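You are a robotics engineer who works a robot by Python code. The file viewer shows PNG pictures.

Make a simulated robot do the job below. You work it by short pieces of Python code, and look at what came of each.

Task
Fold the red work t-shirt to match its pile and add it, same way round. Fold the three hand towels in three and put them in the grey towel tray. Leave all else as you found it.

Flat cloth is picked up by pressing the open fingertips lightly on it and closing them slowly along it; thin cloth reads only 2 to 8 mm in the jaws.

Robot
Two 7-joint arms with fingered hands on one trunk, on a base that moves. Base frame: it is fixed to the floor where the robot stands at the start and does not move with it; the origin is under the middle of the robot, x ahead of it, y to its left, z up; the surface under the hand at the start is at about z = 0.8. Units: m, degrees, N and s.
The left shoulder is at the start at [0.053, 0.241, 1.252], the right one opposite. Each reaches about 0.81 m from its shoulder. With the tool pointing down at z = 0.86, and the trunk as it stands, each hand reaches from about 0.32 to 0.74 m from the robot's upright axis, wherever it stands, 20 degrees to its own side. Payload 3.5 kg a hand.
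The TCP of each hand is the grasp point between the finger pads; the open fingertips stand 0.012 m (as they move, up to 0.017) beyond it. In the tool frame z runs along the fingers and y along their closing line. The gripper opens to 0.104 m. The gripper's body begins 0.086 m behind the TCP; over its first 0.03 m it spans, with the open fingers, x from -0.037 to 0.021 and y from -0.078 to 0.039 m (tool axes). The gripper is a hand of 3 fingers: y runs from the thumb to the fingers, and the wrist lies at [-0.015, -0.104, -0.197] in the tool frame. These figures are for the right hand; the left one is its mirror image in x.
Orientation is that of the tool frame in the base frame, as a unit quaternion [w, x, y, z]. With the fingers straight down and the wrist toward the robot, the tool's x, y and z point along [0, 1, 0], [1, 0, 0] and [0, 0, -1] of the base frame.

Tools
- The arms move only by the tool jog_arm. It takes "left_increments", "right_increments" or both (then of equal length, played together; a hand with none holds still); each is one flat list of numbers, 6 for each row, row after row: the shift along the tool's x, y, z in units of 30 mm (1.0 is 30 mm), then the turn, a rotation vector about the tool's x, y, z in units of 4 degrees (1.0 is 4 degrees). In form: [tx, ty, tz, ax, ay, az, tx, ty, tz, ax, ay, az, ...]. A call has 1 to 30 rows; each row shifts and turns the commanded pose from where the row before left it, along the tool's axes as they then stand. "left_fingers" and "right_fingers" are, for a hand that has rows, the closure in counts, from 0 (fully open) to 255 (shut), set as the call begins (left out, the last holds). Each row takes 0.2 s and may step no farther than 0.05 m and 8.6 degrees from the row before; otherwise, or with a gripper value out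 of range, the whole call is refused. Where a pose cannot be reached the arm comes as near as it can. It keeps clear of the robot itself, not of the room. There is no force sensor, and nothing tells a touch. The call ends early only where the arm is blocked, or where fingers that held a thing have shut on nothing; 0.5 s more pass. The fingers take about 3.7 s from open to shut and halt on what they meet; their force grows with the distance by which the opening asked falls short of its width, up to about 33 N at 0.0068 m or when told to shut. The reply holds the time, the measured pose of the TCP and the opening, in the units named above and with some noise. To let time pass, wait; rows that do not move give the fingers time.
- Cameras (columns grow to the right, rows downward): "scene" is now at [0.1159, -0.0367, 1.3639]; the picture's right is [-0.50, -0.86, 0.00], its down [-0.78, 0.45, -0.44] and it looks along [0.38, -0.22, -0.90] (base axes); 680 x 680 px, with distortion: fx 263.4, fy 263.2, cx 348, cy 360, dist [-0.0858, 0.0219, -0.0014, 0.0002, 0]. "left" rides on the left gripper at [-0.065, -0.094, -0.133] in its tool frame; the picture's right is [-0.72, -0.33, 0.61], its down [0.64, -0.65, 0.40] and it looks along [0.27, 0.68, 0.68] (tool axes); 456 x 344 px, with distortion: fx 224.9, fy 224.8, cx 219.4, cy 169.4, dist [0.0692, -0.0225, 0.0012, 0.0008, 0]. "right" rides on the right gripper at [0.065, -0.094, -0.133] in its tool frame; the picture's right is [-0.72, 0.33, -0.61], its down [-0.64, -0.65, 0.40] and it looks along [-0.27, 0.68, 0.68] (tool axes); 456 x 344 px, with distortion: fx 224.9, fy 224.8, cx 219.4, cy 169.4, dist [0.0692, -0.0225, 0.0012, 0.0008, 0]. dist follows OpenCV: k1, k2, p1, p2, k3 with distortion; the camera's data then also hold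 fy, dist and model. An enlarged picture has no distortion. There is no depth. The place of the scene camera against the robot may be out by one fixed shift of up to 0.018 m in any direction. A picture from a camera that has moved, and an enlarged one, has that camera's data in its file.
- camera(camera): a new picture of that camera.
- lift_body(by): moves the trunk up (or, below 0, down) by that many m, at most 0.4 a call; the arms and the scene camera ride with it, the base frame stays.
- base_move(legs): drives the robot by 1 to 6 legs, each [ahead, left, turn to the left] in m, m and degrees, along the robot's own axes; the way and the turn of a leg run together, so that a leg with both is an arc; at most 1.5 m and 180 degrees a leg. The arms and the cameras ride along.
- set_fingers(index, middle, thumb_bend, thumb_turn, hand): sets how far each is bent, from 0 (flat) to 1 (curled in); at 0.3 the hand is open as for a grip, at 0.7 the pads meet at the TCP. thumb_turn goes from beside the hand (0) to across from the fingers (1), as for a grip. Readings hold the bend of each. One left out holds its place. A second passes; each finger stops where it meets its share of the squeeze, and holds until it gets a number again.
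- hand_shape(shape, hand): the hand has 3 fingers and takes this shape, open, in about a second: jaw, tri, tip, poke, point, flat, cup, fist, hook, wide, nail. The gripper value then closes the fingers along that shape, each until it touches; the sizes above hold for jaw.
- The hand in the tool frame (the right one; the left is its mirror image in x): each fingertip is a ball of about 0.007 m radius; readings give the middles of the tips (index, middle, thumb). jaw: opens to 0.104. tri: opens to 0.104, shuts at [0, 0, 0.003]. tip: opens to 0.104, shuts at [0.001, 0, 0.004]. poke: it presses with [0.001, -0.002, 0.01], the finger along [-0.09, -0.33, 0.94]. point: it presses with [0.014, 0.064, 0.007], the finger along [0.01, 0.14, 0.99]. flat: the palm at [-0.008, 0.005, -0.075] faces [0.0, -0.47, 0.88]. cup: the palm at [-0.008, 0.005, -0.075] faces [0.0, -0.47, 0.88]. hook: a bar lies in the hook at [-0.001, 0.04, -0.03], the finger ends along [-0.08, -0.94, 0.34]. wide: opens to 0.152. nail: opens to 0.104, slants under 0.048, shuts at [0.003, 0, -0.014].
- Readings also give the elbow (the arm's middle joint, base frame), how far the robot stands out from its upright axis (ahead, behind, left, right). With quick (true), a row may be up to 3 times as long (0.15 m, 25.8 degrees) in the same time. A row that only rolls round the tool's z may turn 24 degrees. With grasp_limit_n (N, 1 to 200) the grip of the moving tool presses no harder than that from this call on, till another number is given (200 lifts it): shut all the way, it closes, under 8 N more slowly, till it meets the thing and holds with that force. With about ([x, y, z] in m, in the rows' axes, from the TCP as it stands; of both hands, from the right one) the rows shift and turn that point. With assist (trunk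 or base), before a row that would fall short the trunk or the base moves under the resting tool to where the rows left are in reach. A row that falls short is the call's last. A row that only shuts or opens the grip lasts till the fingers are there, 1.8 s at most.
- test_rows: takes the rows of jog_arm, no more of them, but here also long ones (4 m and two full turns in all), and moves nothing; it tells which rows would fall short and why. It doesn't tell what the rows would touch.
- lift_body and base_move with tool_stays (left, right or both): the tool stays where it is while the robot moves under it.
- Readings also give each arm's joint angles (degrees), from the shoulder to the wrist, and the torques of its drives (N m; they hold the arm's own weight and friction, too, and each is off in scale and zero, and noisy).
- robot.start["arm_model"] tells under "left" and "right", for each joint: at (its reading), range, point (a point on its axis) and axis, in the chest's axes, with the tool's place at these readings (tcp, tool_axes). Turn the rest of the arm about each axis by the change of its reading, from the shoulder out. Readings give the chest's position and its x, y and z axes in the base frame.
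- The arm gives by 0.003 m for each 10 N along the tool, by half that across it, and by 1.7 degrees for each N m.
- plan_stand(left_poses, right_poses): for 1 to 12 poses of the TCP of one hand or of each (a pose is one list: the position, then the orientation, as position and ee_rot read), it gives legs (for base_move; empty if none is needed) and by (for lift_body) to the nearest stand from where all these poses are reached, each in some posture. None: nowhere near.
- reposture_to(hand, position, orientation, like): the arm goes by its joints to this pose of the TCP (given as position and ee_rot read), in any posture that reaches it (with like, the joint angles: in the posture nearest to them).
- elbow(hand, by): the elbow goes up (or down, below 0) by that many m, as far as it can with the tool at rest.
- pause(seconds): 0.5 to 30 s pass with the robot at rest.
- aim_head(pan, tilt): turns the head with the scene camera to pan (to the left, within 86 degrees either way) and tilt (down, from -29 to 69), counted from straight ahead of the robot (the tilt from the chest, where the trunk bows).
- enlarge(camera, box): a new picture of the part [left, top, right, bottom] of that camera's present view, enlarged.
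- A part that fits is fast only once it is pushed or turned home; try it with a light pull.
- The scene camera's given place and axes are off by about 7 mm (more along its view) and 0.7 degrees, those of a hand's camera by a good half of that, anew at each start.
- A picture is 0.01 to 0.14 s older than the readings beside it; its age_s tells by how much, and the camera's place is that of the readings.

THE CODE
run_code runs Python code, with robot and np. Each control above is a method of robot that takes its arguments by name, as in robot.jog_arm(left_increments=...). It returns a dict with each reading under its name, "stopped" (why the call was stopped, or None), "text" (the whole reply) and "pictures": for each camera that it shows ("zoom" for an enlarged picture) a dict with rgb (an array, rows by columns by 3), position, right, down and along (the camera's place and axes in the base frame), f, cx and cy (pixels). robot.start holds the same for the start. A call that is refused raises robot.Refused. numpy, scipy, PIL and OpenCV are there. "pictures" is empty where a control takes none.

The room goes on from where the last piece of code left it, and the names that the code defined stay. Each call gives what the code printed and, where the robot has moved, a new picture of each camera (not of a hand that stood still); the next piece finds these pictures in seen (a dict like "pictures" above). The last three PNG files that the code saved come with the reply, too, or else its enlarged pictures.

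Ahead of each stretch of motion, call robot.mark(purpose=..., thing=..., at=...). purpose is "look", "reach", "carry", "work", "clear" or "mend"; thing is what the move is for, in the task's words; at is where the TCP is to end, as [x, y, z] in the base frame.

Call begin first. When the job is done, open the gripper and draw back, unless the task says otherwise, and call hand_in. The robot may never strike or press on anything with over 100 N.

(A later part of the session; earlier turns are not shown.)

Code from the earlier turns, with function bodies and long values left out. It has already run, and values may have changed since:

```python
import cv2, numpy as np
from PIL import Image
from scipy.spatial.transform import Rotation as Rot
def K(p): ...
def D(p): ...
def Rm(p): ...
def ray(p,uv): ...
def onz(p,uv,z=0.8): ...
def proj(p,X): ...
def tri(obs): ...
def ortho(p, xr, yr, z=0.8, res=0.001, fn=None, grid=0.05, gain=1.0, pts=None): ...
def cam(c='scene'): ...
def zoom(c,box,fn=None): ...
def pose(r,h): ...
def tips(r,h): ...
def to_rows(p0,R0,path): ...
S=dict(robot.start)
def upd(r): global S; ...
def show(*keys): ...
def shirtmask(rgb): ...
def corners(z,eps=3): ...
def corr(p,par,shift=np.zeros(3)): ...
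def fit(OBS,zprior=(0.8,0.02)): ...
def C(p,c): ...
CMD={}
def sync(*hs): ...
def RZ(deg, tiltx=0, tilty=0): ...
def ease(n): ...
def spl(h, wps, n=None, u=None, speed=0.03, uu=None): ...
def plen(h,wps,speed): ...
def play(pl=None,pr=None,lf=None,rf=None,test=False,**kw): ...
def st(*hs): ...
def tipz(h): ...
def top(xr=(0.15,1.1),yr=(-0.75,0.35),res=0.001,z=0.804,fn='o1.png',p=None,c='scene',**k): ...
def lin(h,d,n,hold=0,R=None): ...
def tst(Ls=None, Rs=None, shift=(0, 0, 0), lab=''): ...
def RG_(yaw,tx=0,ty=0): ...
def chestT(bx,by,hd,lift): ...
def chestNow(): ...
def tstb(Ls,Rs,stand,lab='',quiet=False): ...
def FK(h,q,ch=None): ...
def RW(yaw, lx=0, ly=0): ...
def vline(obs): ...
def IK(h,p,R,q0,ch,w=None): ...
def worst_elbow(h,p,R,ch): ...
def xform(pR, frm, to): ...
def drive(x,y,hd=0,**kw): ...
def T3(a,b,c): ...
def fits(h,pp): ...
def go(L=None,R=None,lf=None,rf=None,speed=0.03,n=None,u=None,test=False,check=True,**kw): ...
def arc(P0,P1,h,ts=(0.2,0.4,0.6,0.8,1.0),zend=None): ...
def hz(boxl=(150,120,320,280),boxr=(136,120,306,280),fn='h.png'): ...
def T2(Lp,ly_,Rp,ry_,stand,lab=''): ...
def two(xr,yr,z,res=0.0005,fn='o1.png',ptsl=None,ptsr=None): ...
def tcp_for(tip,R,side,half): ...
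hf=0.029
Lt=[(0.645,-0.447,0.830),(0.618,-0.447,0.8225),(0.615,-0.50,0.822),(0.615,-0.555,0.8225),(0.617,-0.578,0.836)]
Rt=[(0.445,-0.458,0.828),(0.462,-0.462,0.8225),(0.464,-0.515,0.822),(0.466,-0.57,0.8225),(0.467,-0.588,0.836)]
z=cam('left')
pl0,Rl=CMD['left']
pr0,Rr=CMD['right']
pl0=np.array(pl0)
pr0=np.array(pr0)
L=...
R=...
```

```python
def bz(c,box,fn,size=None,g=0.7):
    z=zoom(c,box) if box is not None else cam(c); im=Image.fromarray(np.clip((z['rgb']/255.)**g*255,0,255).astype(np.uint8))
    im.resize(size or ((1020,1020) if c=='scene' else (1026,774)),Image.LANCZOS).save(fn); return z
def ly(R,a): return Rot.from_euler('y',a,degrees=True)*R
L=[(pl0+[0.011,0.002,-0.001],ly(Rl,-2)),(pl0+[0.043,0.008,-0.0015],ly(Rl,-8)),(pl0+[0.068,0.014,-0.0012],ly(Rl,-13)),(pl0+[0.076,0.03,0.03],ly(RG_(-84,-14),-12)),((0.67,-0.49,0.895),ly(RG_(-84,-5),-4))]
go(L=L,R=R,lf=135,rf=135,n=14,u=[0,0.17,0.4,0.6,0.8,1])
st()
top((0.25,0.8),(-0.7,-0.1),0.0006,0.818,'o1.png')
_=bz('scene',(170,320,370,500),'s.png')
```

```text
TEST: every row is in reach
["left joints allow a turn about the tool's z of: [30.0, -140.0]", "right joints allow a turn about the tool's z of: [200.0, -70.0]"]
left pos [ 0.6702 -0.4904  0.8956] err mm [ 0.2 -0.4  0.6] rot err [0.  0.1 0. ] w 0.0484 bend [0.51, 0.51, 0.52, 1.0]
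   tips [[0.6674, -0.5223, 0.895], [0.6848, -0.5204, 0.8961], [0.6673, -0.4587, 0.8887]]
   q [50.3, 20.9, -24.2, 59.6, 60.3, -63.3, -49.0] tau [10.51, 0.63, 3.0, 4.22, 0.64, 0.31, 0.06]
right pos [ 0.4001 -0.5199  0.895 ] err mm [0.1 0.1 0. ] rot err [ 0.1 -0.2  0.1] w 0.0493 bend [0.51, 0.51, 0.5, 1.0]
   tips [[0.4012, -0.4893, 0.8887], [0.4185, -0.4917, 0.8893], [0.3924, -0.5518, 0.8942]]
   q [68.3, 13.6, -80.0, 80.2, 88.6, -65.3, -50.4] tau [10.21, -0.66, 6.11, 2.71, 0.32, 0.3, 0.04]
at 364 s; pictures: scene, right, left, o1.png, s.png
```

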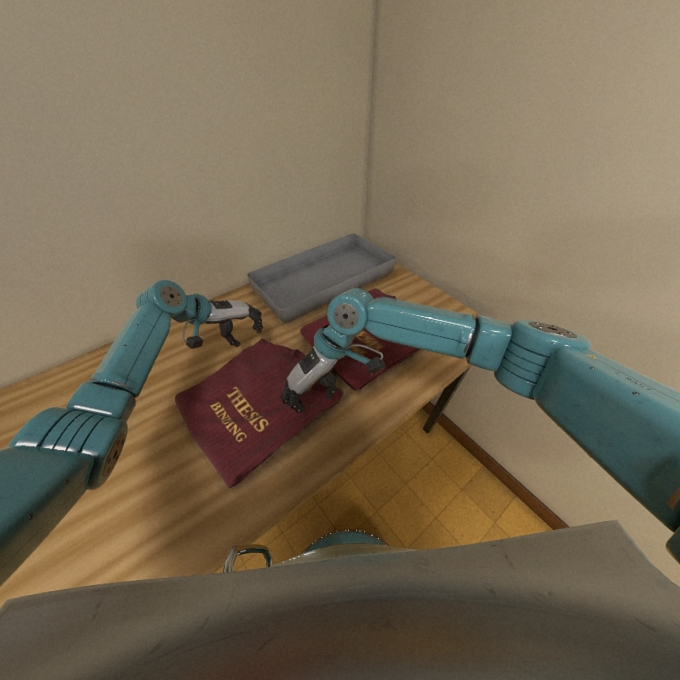

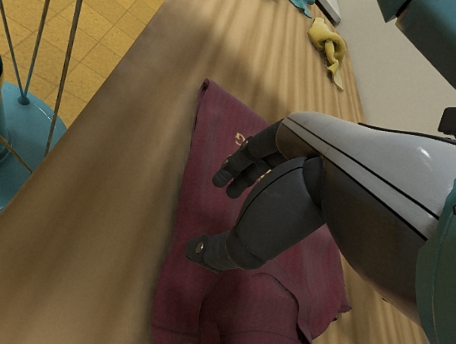

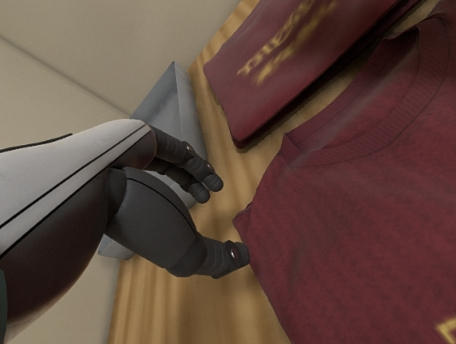

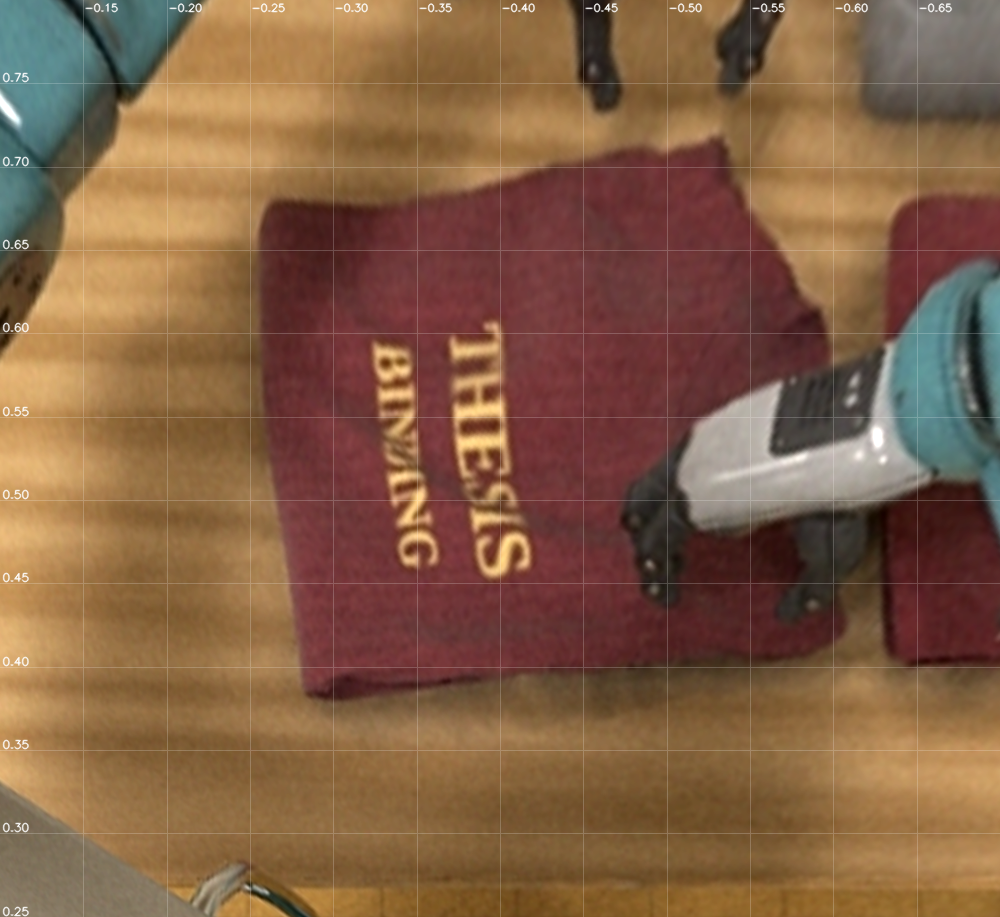

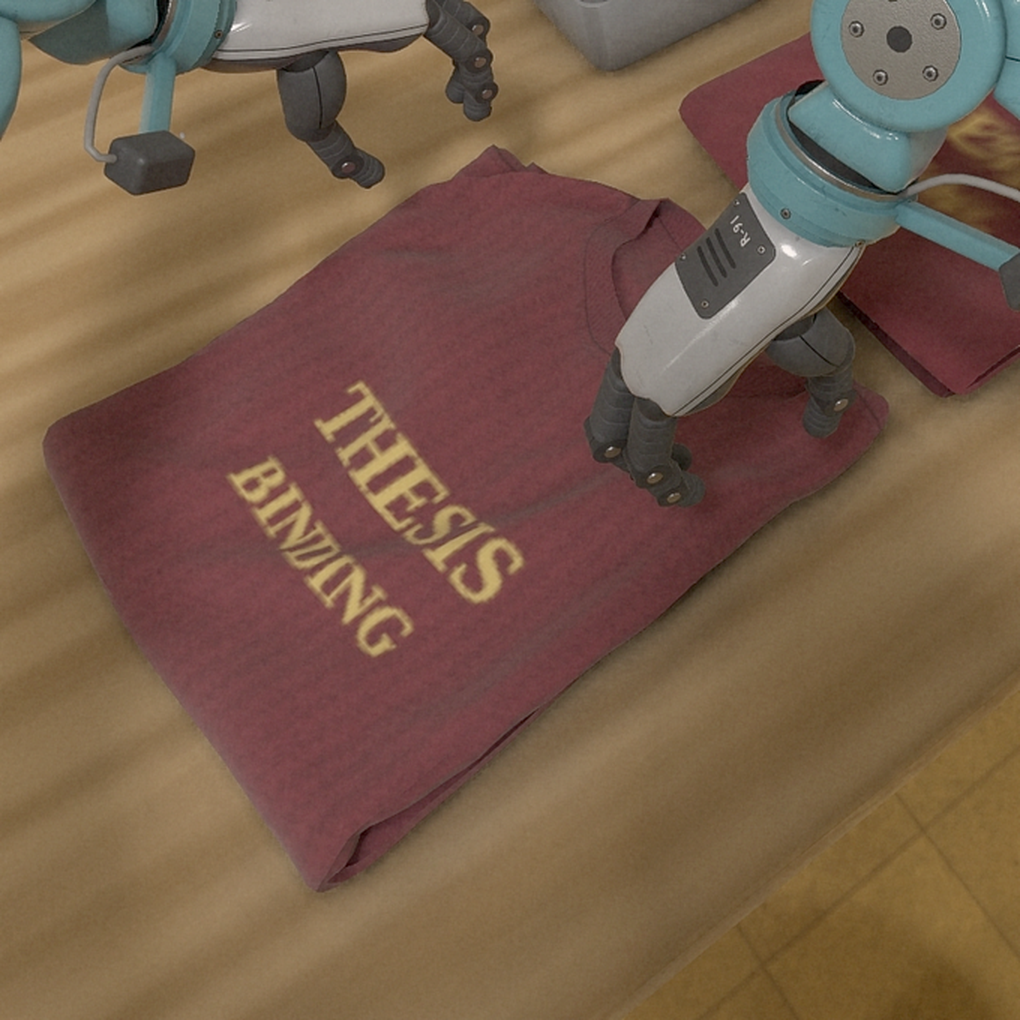

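```python
Rl=RG_(3,9); Rr=RG_(5,-9)
Lg=np.array([0.678,-0.492,0.8135]); Rg=np.array([0.4265,-0.528,0.8135])
for yc in (-0.70,-0.72):
    stand=(0.026,yc,-33.2,0)
    Ls=[((0.645,-0.87,0.93),RG_(0,15)),((0.635,-0.885,0.865),RG_(-3,10)),((0.70,-0.885,0.865),RW(-3,0,-10))]
    Rs=[((0.447,-0.90,0.93),RG_(0,-15)),((0.44,-0.90,0.865),RG_(0,-10)),((0.38,-0.90,0.865),RG_(0,-10))]
    tstb(Ls,Rs,stand,'C'); print([np.round(worst_elbow('right',p,R_,chestT(*stand))[0],2) for p,R_ in Rs])
L=[((0.676,-0.491,0.868),RG_(-30,2)),((0.678,-0.492,0.84),Rl),(Lg,Rl)]
R=[((0.418,-0.526,0.868),RG_(32,-2)),((0.426,-0.528,0.84),Rr),(Rg,Rr)]
go(L=L,R=R,test=True)
```

```text
C every row is in reach
[np.float64(-1.14), np.float64(-1.13), np.float64(-1.15)]
C every row is in reach
[np.float64(-1.15), np.float64(-1.13), np.float64(-1.16)]
TEST: every row is in reach
at 364 s; pictures: scene
```

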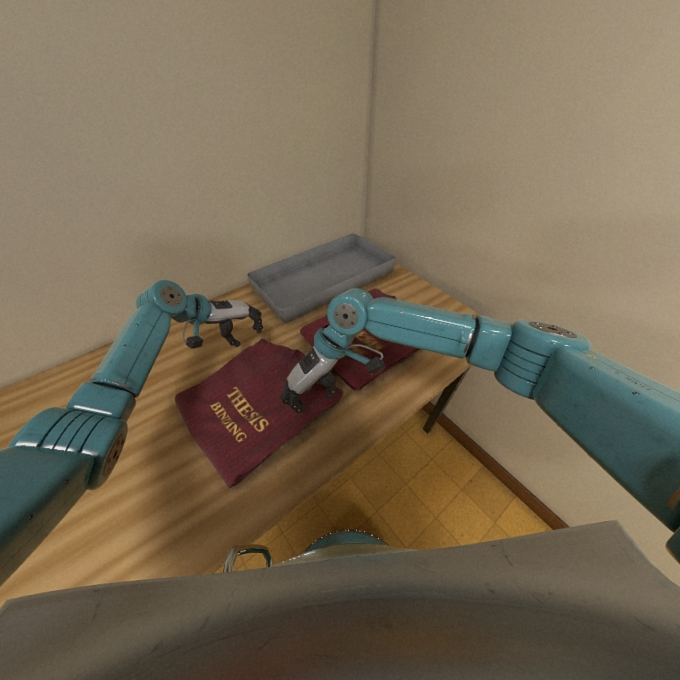

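```python
for yc,hd in ((-0.62,-33.2),(-0.64,-33.2),(-0.66,-40)):
    stand=(0.026,yc,hd,0)
    Ls=[((0.645,-0.87,0.93),RG_(-3,0)),((0.635,-0.885,0.865),RG_(-3,0)),((0.69,-0.885,0.865),RG_(-3,-15))]
    Rs=[((0.447,-0.90,0.93),RG_(0,0)),((0.44,-0.90,0.865),RG_(0,0)),((0.38,-0.90,0.865),RG_(0,0))]
    tstb(Ls,Rs,stand,'C'); print([np.round(worst_elbow('right',p,R_,chestT(*stand))[0],2) for p,R_ in Rs])
```

```text
C every row is in reach
[np.float64(-1.08), np.float64(-1.07), np.float64(-1.1)]
C every row is in reach
[np.float64(-1.1), np.float64(-1.09), np.float64(-1.11)]
C every row is in reach
[np.float64(-1.09), np.float64(-1.08), np.float64(-1.11)]
at 364 s; pictures: scene
```

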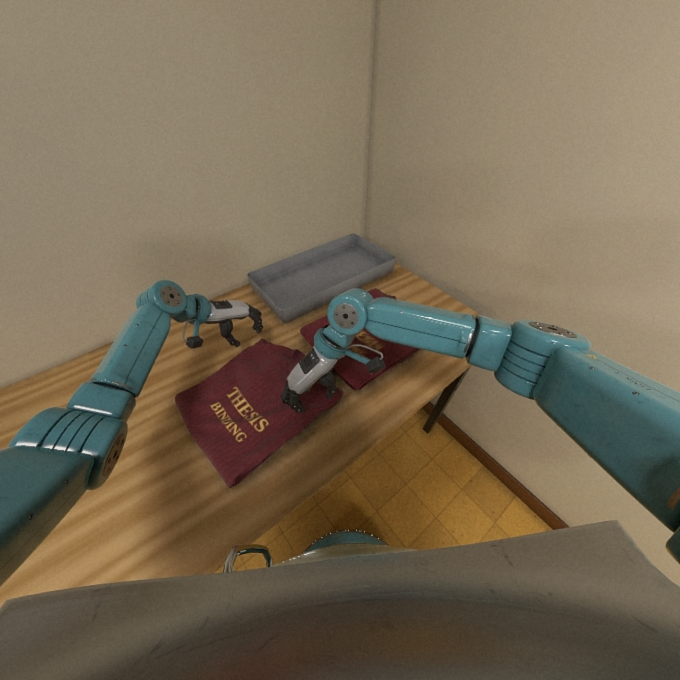

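```python
robot.mark(purpose='reach',thing='red work t-shirt (folded, side edges)',at=list(Lg))
go(L=L,R=R,lf=110,rf=122,check=False)
st()
hz((130,100,380,340),(76,100,326,340))
```

```text
["left joints allow a turn about the tool's z of: [70.0, -10.0]", "right joints allow a turn about the tool's z of: [60.0, -40.0]"]
left pos [ 0.678  -0.4924  0.8167] err mm [ 0.  -0.4  3.2] rot err [ 0.1 -0.1  0.2] w 0.0592 bend [0.48, 0.48, 0.47, 1.0]
   tips [[0.7138, -0.4965, 0.808], [0.7132, -0.4795, 0.8088], [0.6401, -0.4941, 0.8187]]
   q [53.9, 0.5, -20.9, 39.3, -7.6, -67.4, 54.2] tau [9.32, -1.41, 0.96, 4.55, -0.01, 0.27, 0.18]
right pos [ 0.4266 -0.5266  0.8182] err mm [0.1 1.4 4.7] rot err [0.1 0.  0. ] w 0.0531 bend [0.49, 0.49, 0.5, 1.0]
   tips [[0.4602, -0.5179, 0.8204], [0.4615, -0.5343, 0.8207], [0.3931, -0.5289, 0.8092]]
   q [39.4, 16.8, -71.1, 94.5, 9.6, -51.2, 39.4] tau [4.79, -0.55, 1.51, 2.58, 0.08, -0.09, -0.12]
at 368 s; pictures: scene, right, left, h.png
```

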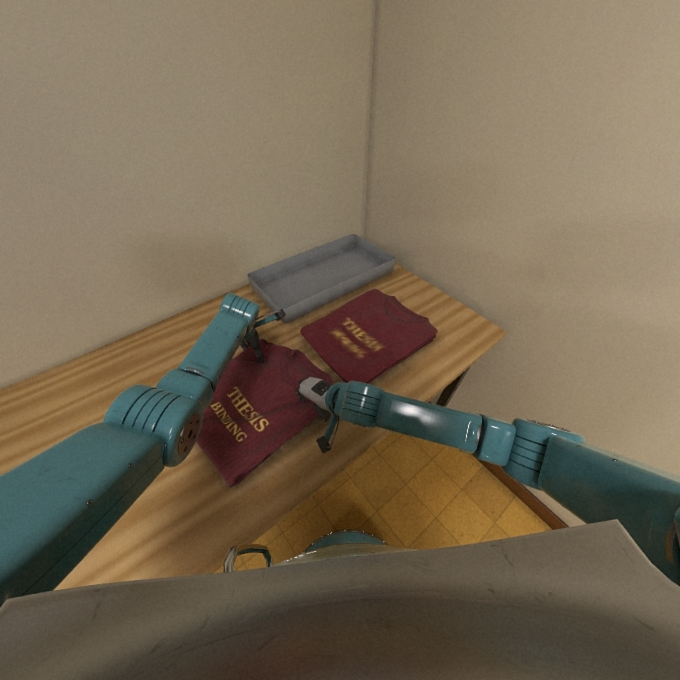

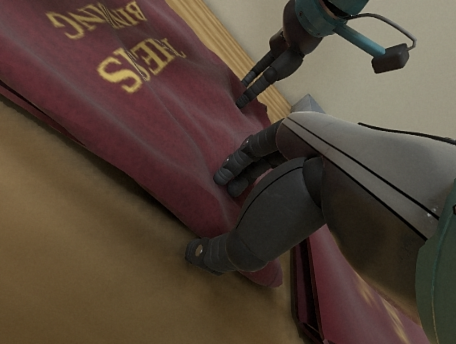

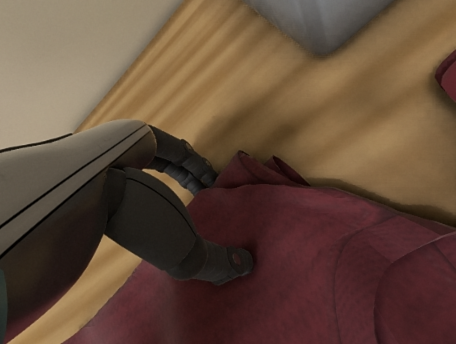

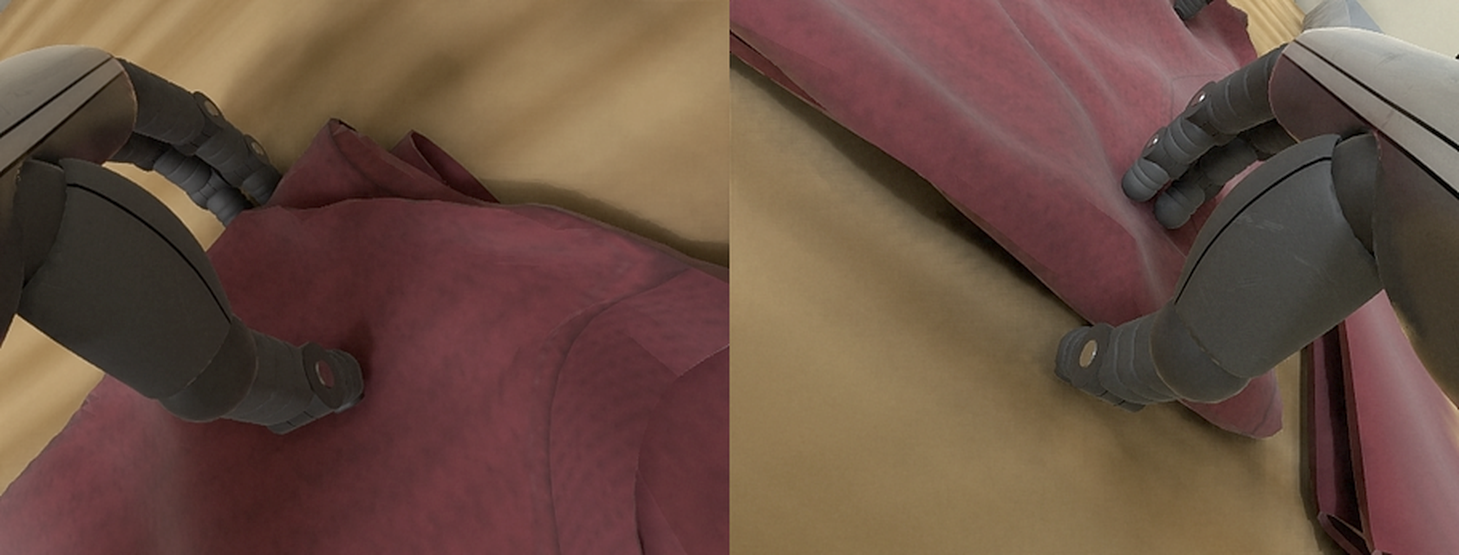

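```python
def scoop(h,Pin,inner,yaw,h0,dz,n,cap=20,pre=0.003,hend=0.0095,rate=0.0029):
    # inner tip (centre) stays at Pin; outer tip keeps dz lower while closing
    out=[]; sgn=1 if inner=='t' else -1
    for i in range(n):
        hh=max(hend,h0-rate*(i+1)); th=min(cap,np.degrees(np.arcsin(min(1,dz/(2*hh)))))
        R_=RG_(yaw,sgn*th); p=tcp_for(Pin,R_,inner,hh)-[0,0,pre]; out.append((p,R_))
    return out
tl=tips(S,'left'); tr=tips(S,'right')
pl=scoop('left',tl[2],'t',3,0.0375,0.0112,12,cap=16); pr=scoop('right',(tr[0]+tr[1])/2,'f',5,0.034,0.0135,12,cap=19,pre=0.0035)
print(pl[0][0],pl[-1][0],pr[0][0],pr[-1][0])
if play(pl,pr,test=True):
    robot.mark(purpose='work',thing='red work t-shirt (pinch all layers)',at=list(pl[-1][0]))
    play(pl,pr,lf=255,rf=255); st()
    hz((130,100,380,340),(76,100,326,340))
```

```text
[ 0.6748 -0.4923  0.8144] [ 0.6501 -0.4936  0.8167] [ 0.43   -0.5288  0.8129] [ 0.4508 -0.527   0.817 ]
TEST: every row is in reach
["left joints allow a turn about the tool's z of: [70.0, -10.0]", "right joints allow a turn about the tool's z of: [50.0, -150.0]"]
left pos [ 0.6502 -0.4937  0.8184] err mm [ 0.1 -0.1  1.7] rot err [-0.   0.  -0.1] w 0.0 bend [0.69, 0.7, 0.67, 1.0]
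   tips [[0.6558, -0.4996, 0.8118], [0.654, -0.4827, 0.8133], [0.6359, -0.4955, 0.8179]]
   q [52.7, 0.1, -18.6, 43.4, -3.8, -74.8, 51.3] tau [9.71, -1.63, 1.14, 4.85, 0.07, 0.25, 0.14]
right pos [ 0.4511 -0.5257  0.8201] err mm [0.3 1.3 3.1] rot err [-0.1  0.1 -0.2] w 0.0 bend [0.7, 0.71, 0.66, 1.0]
   tips [[0.4533, -0.5194, 0.817], [0.4561, -0.5367, 0.8181], [0.4395, -0.5272, 0.8131]]
   q [35.9, 16.2, -69.4, 91.0, -2.0, -39.3, 44.3] tau [4.7, -0.7, 2.56, 2.78, -0.03, 0.0, -0.08]
at 371 s; pictures: scene, right, left, h.png
```

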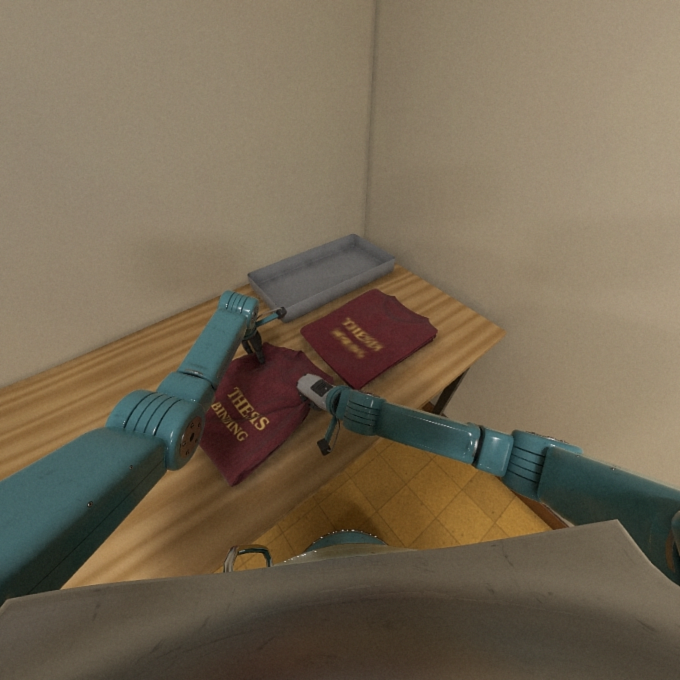

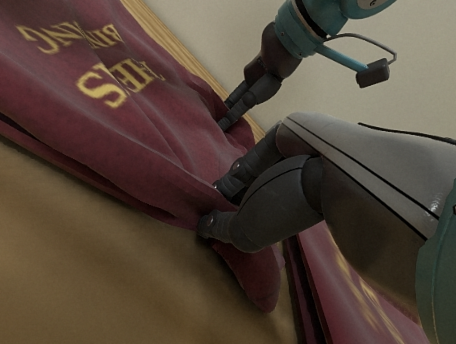

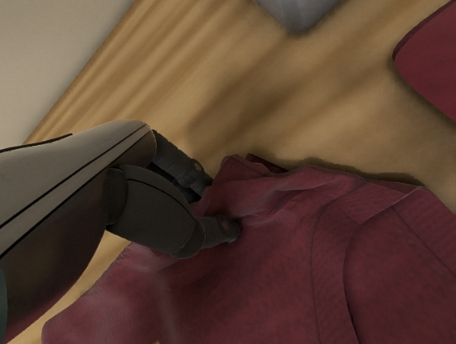

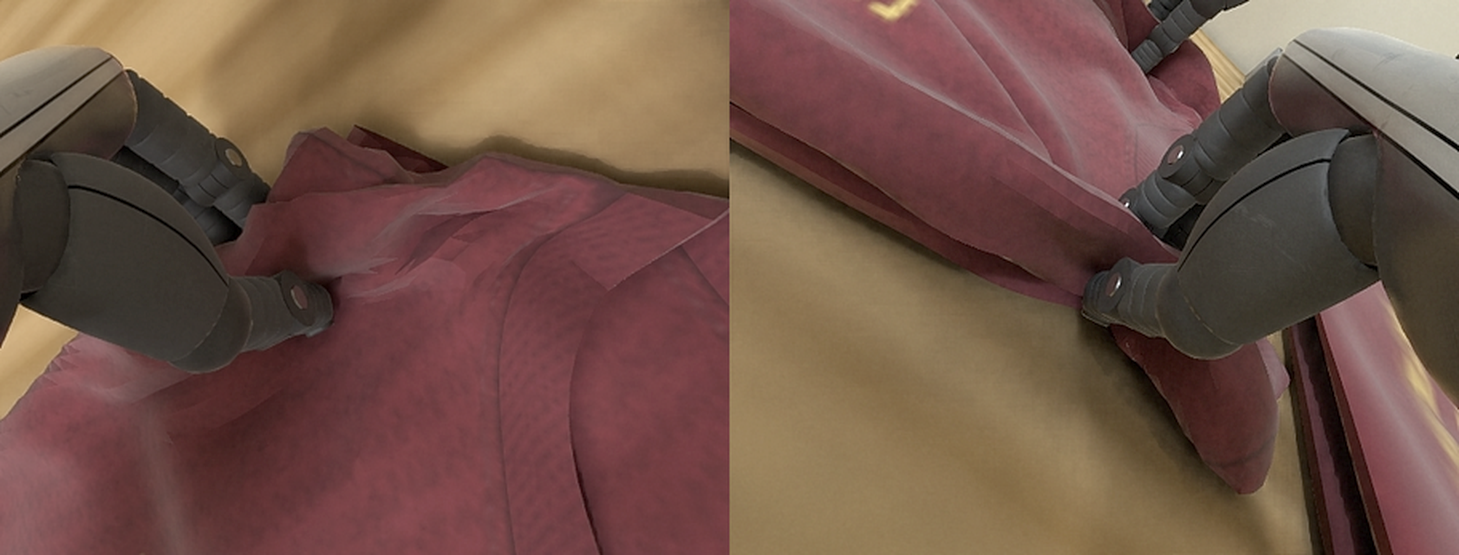

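```python
robot.mark(purpose='carry',thing='red work t-shirt',at=[0.635,-0.885,0.87])
go(L=[((0.650,-0.492,0.87),RG_(2,8))],R=[((0.449,-0.522,0.87),RG_(4,-10))],n=5)
st()
hz((130,60,456,340),(40,60,366,340))
_=bz('scene',(170,320,370,500),'s.png')
```

```text
TEST: every row is in reach
["left joints allow a turn about the tool's z of: [90.0, -40.0]", "right joints allow a turn about the tool's z of: [60.0, -130.0]"]
left pos [ 0.6507 -0.4921  0.8708] err mm [ 0.7 -0.1  0.8] rot err [-0.2  0.1 -0.2] w 0.0 bend [0.68, 0.7, 0.67, 1.0]
   tips [[0.6553, -0.4982, 0.8654], [0.6532, -0.4803, 0.8649], [0.6366, -0.4936, 0.8682]]
   q [47.5, 3.3, -23.0, 64.0, -6.9, -84.2, 53.3] tau [10.7, -2.04, 1.74, 4.88, -0.17, 0.41, 0.09]
right pos [ 0.4484 -0.5214  0.8697] err mm [-0.6  0.6 -0.3] rot err [-0.1  0.  -0.2] w 0.0 bend [0.7, 0.71, 0.66, 1.0]
   tips [[0.4502, -0.5152, 0.8662], [0.4528, -0.5325, 0.8672], [0.4358, -0.5227, 0.8646]]
   q [44.0, 14.8, -69.5, 98.2, 12.6, -58.0, 39.5] tau [7.87, -2.21, 4.77, 4.3, -0.23, 0.59, 0.04]
at 374 s; pictures: scene, right, left, h.png, s.png
```

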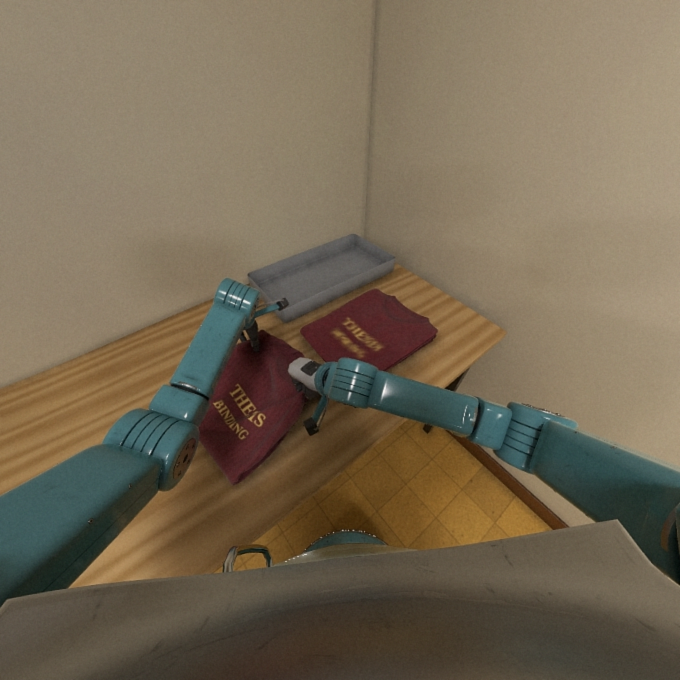

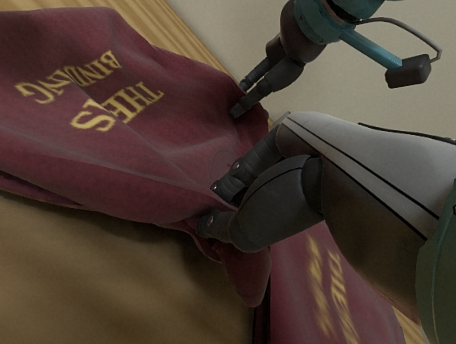

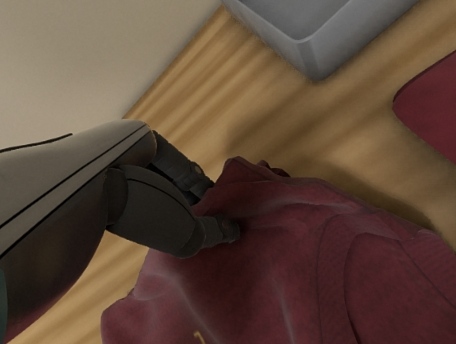

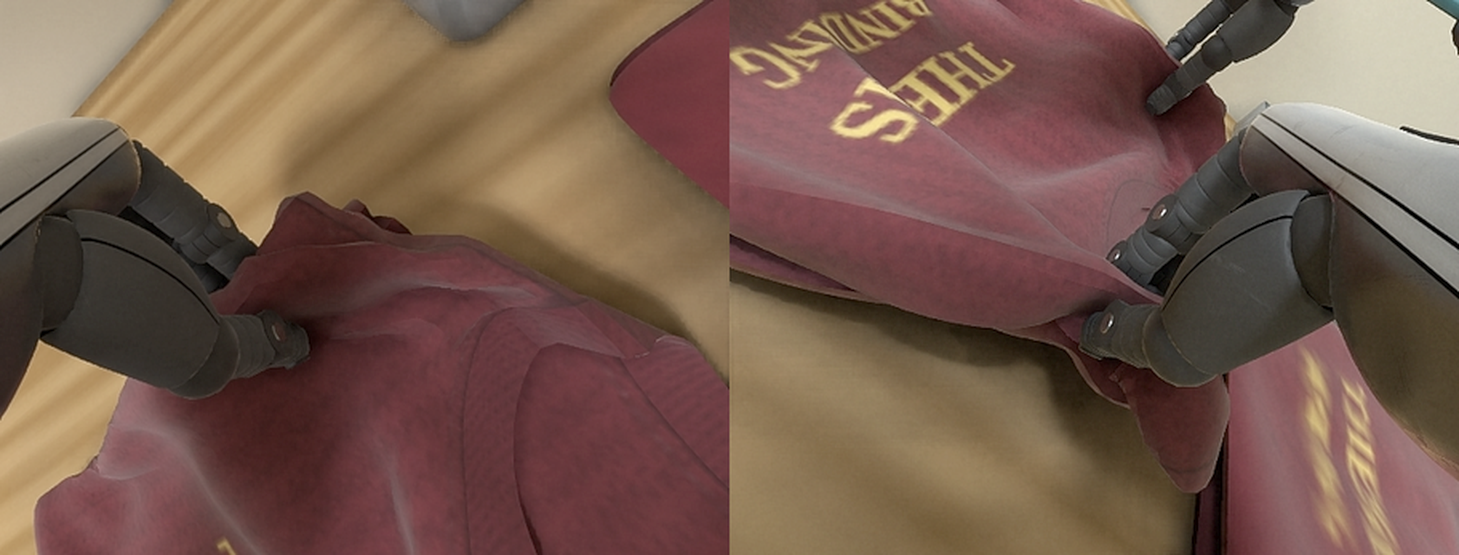

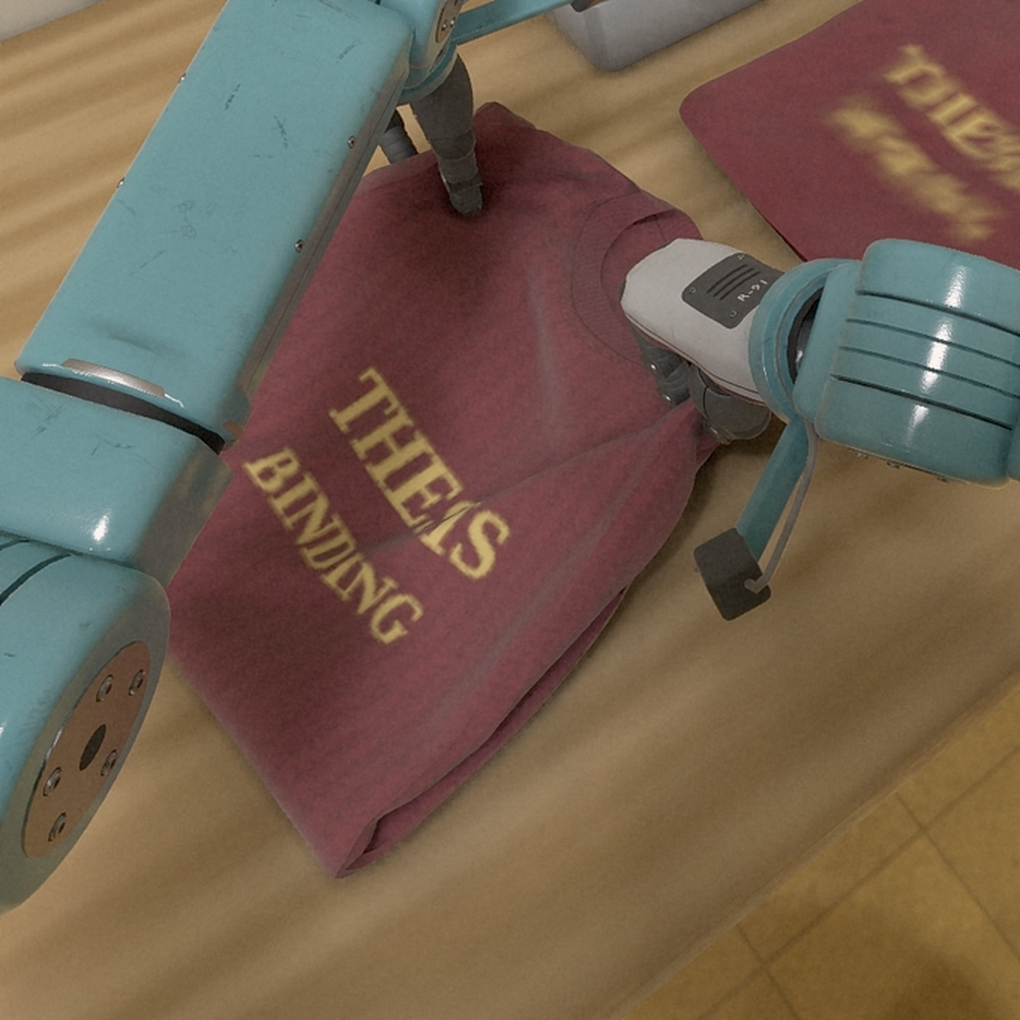

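```python
pl_=cam('left'); pr_=cam('right')
from PIL import ImageDraw
def drawpts(c,box,pts,fn,g=0.6):
    z=zoom(c,box); im=Image.fromarray(np.clip((z['rgb']/255.)**g*255,0,255).astype(np.uint8)); s=2.5 if c!='scene' else 1.5
    im=im.resize((int(im.width*s),int(im.height*s)),Image.LANCZOS); d=ImageDraw.Draw(im); zc=C(z,c)
    for P in pts:
        u,v=np.ravel(proj(zc,np.array(P)))[:2]*s; d.ellipse([u-4,v-4,u+4,v+4],outline=(0,255,0)); d.text((u+6,v),str(tuple(P)),fill=(0,255,0))
    im.save(fn)
drawpts('left',(170,110,400,290),[(0.665,-0.55,0.803),(0.665,-0.55,0.85),(0.56,-0.565,0.803),(0.67,-0.50,0.803)],'l.png')
drawpts('right',(90,170,320,340),[(0.435,-0.575,0.803),(0.425,-0.50,0.803),(0.41,-0.42,0.803),(0.435,-0.575,0.85)],'r.png')
```

```text
at 374 s; pictures: l.png, r.png
```

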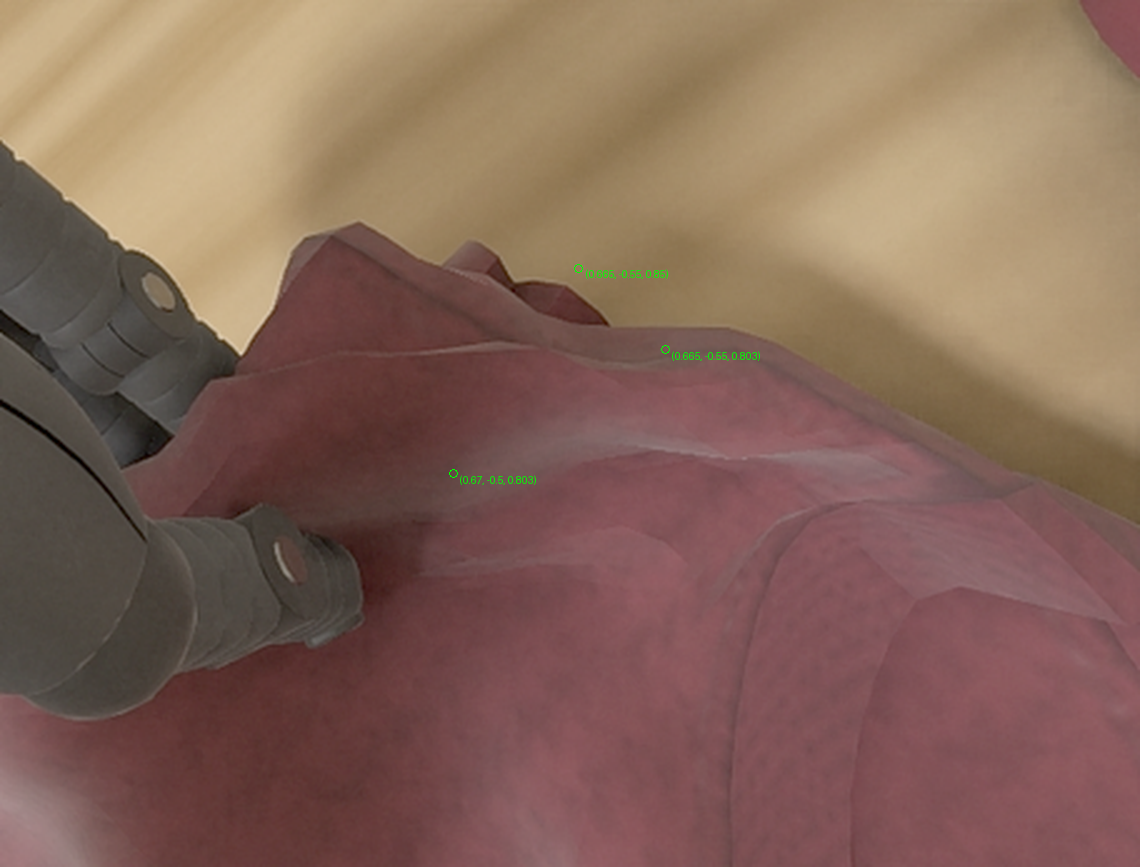

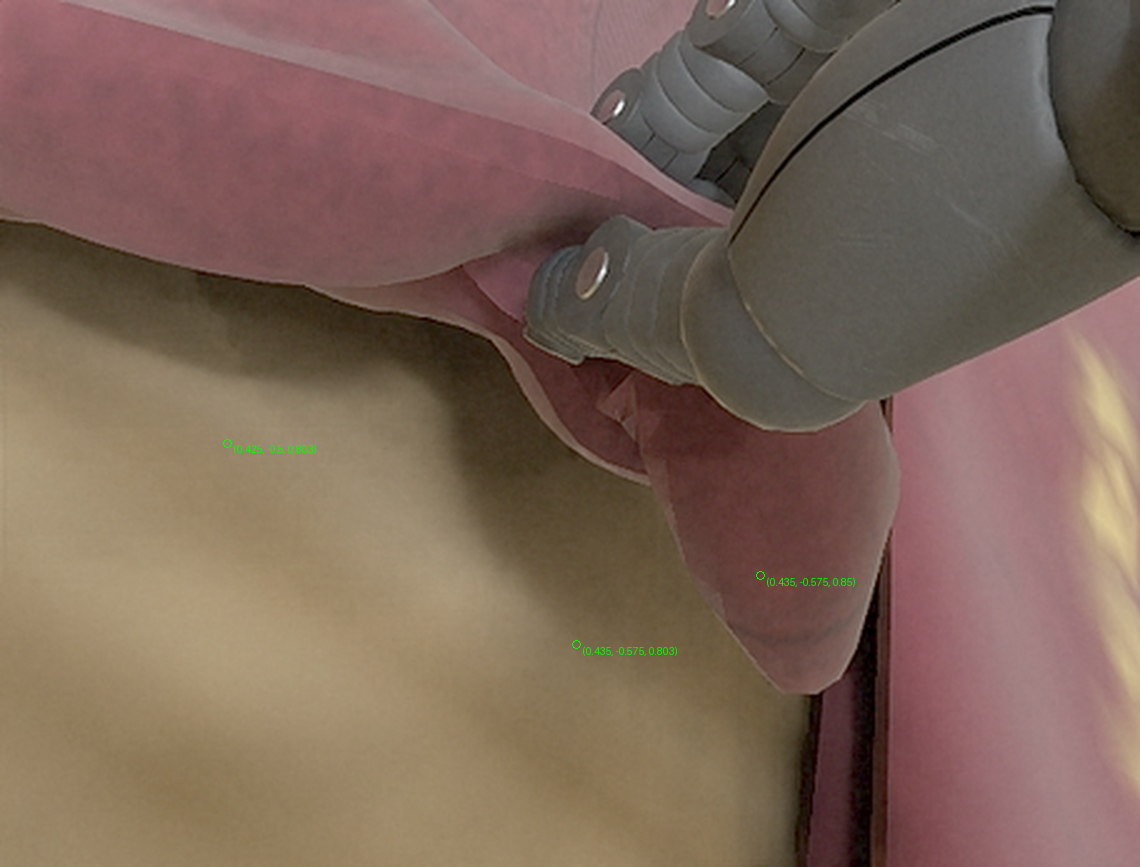

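```python
go(L=[((0.646,-0.502,0.91),RG_(0,4)),((0.642,-0.522,0.935),RG_(-2,2))],R=[((0.443,-0.526,0.91),RG_(2,-6)),((0.437,-0.536,0.935),RG_(0,-4))],n=6)
p=cam('right'); Image.fromarray(p['rgb']).save('r0.png')
hz((130,60,456,340),(40,60,366,340))
```

```text
TEST: every row is in reach
["left joints allow a turn about the tool's z of: [110.0, -50.0]", "right joints allow a turn about the tool's z of: [50.0, -130.0]"]
at 376 s; pictures: scene, right, left, r0.png, h.png
```

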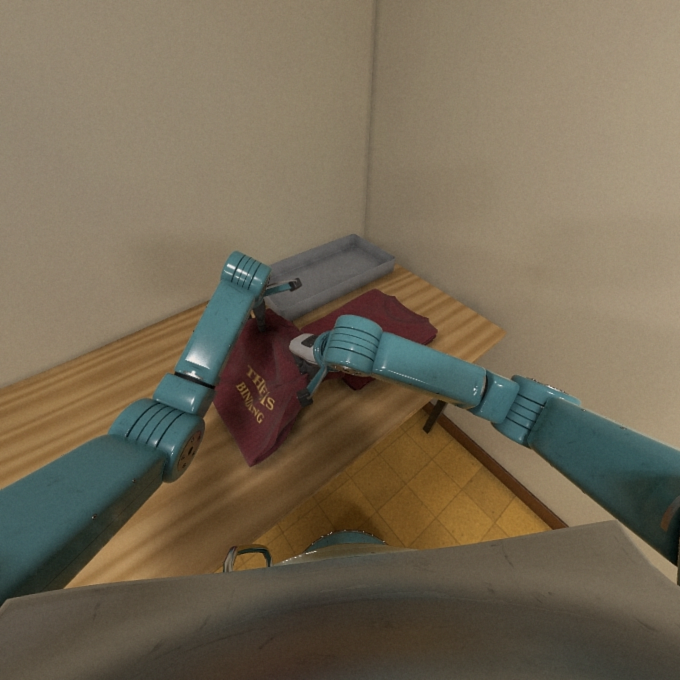

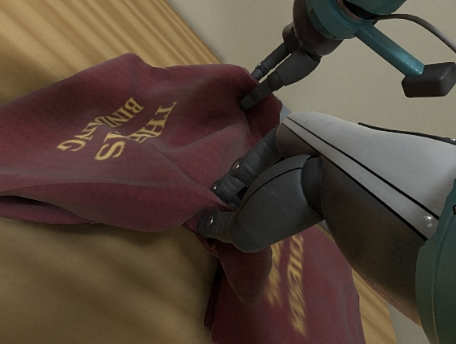

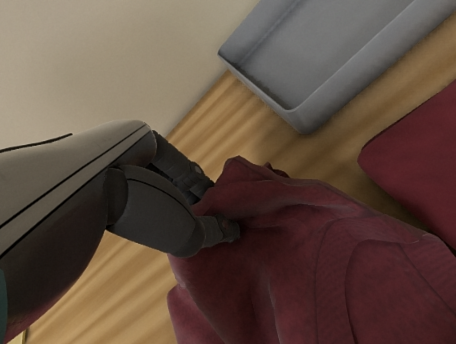

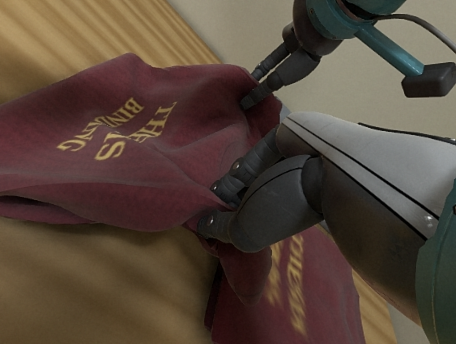

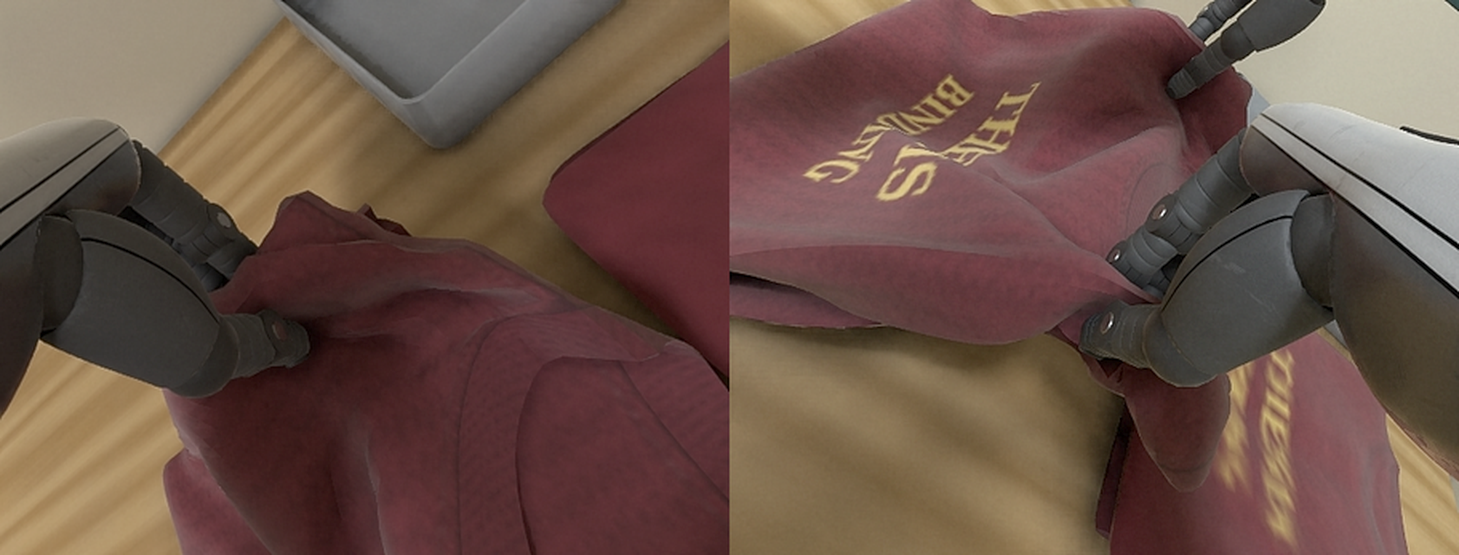

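```python
drawpts('right',(0,130,300,344),[(0.435,-0.55,0.80),(0.435,-0.55,0.85),(0.435,-0.55,0.90),(0.5,-0.55,0.80),(0.54,-0.55,0.80),(0.54,-0.55,0.85),(0.5,-0.45,0.80),(0.45,-0.45,0.80),(0.45,-0.40,0.80),(0.41,-0.35,0.80)],'r.png')
_=bz('scene',(190,290,390,490),'s.png')
```

```text
at 376 s; pictures: r.png, s.png
```

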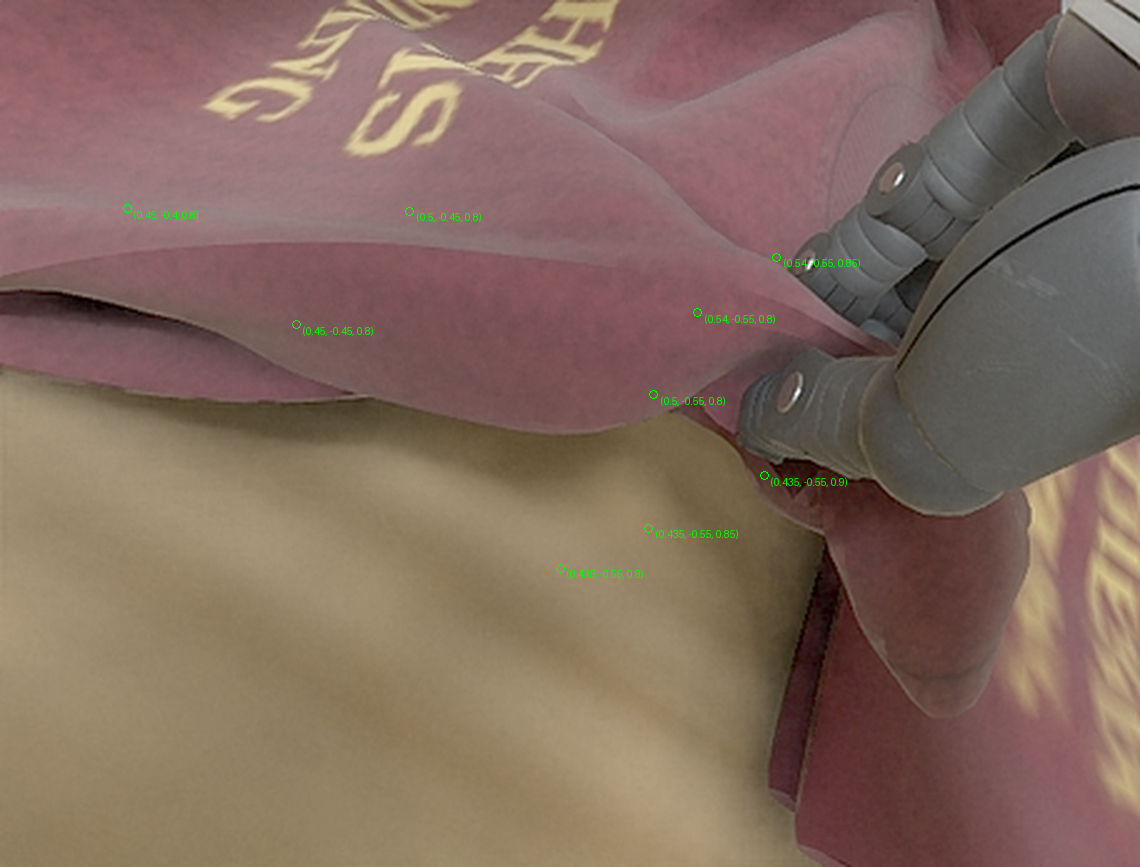

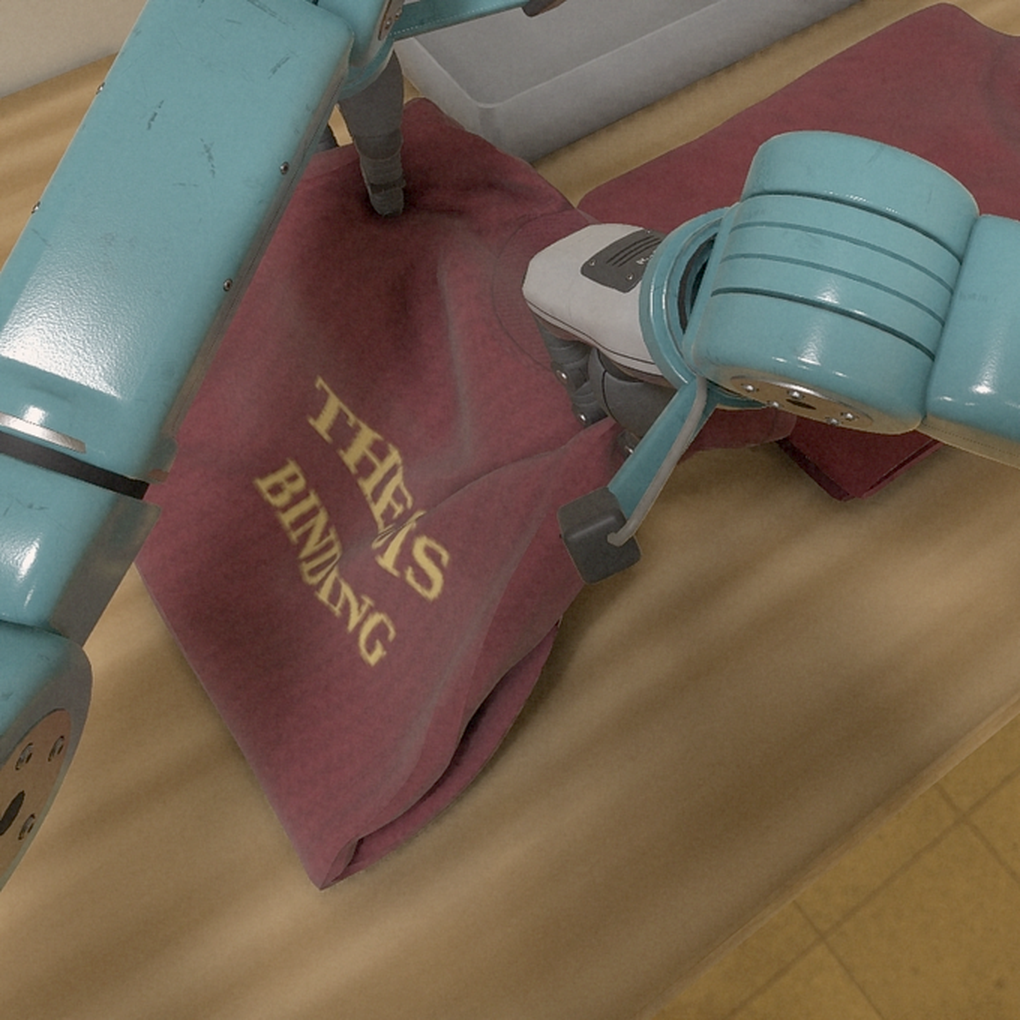

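```python
drive(0.028,-0.612,-33.2)
st(); print(S['right_elbow'])
top((0.3,0.85),(-1.1,-0.45),0.0006,0.85,'o1.png')
hz((130,60,456,340),(0,60,366,340))
```

```text
stand [0.0174, -0.6131, -32.9]
left pos [ 0.6341 -0.8081  0.9358] err mm [0. 0. 0.] rot err [0. 0. 0.] w 0.0 bend [0.67, 0.7, 0.67, 1.0]
   tips [[0.6397, -0.8135, 0.9304], [0.638, -0.7965, 0.9302], [0.6202, -0.8087, 0.9318]]
   q [50.1, 1.6, -25.8, 71.8, -9.4, -90.0, 51.0] tau [10.26, -2.2, 1.91, 5.0, -0.35, 0.38, 0.08]
right pos [ 0.4288 -0.8225  0.9349] err mm [0. 0. 0.] rot err [0. 0. 0.] w 0.0 bend [0.7, 0.71, 0.66, 1.0]
   tips [[0.4306, -0.8164, 0.9312], [0.4322, -0.8339, 0.932], [0.4157, -0.823, 0.9312]]
   q [51.2, 14.4, -65.8, 105.6, 22.2, -75.7, 40.7] tau [8.88, -1.75, 5.09, 4.1, -0.19, 0.4, 0.02]
[0.091, -1.003, 1.052]
at 379 s; pictures: scene, right, left, o1.png, h.png
```

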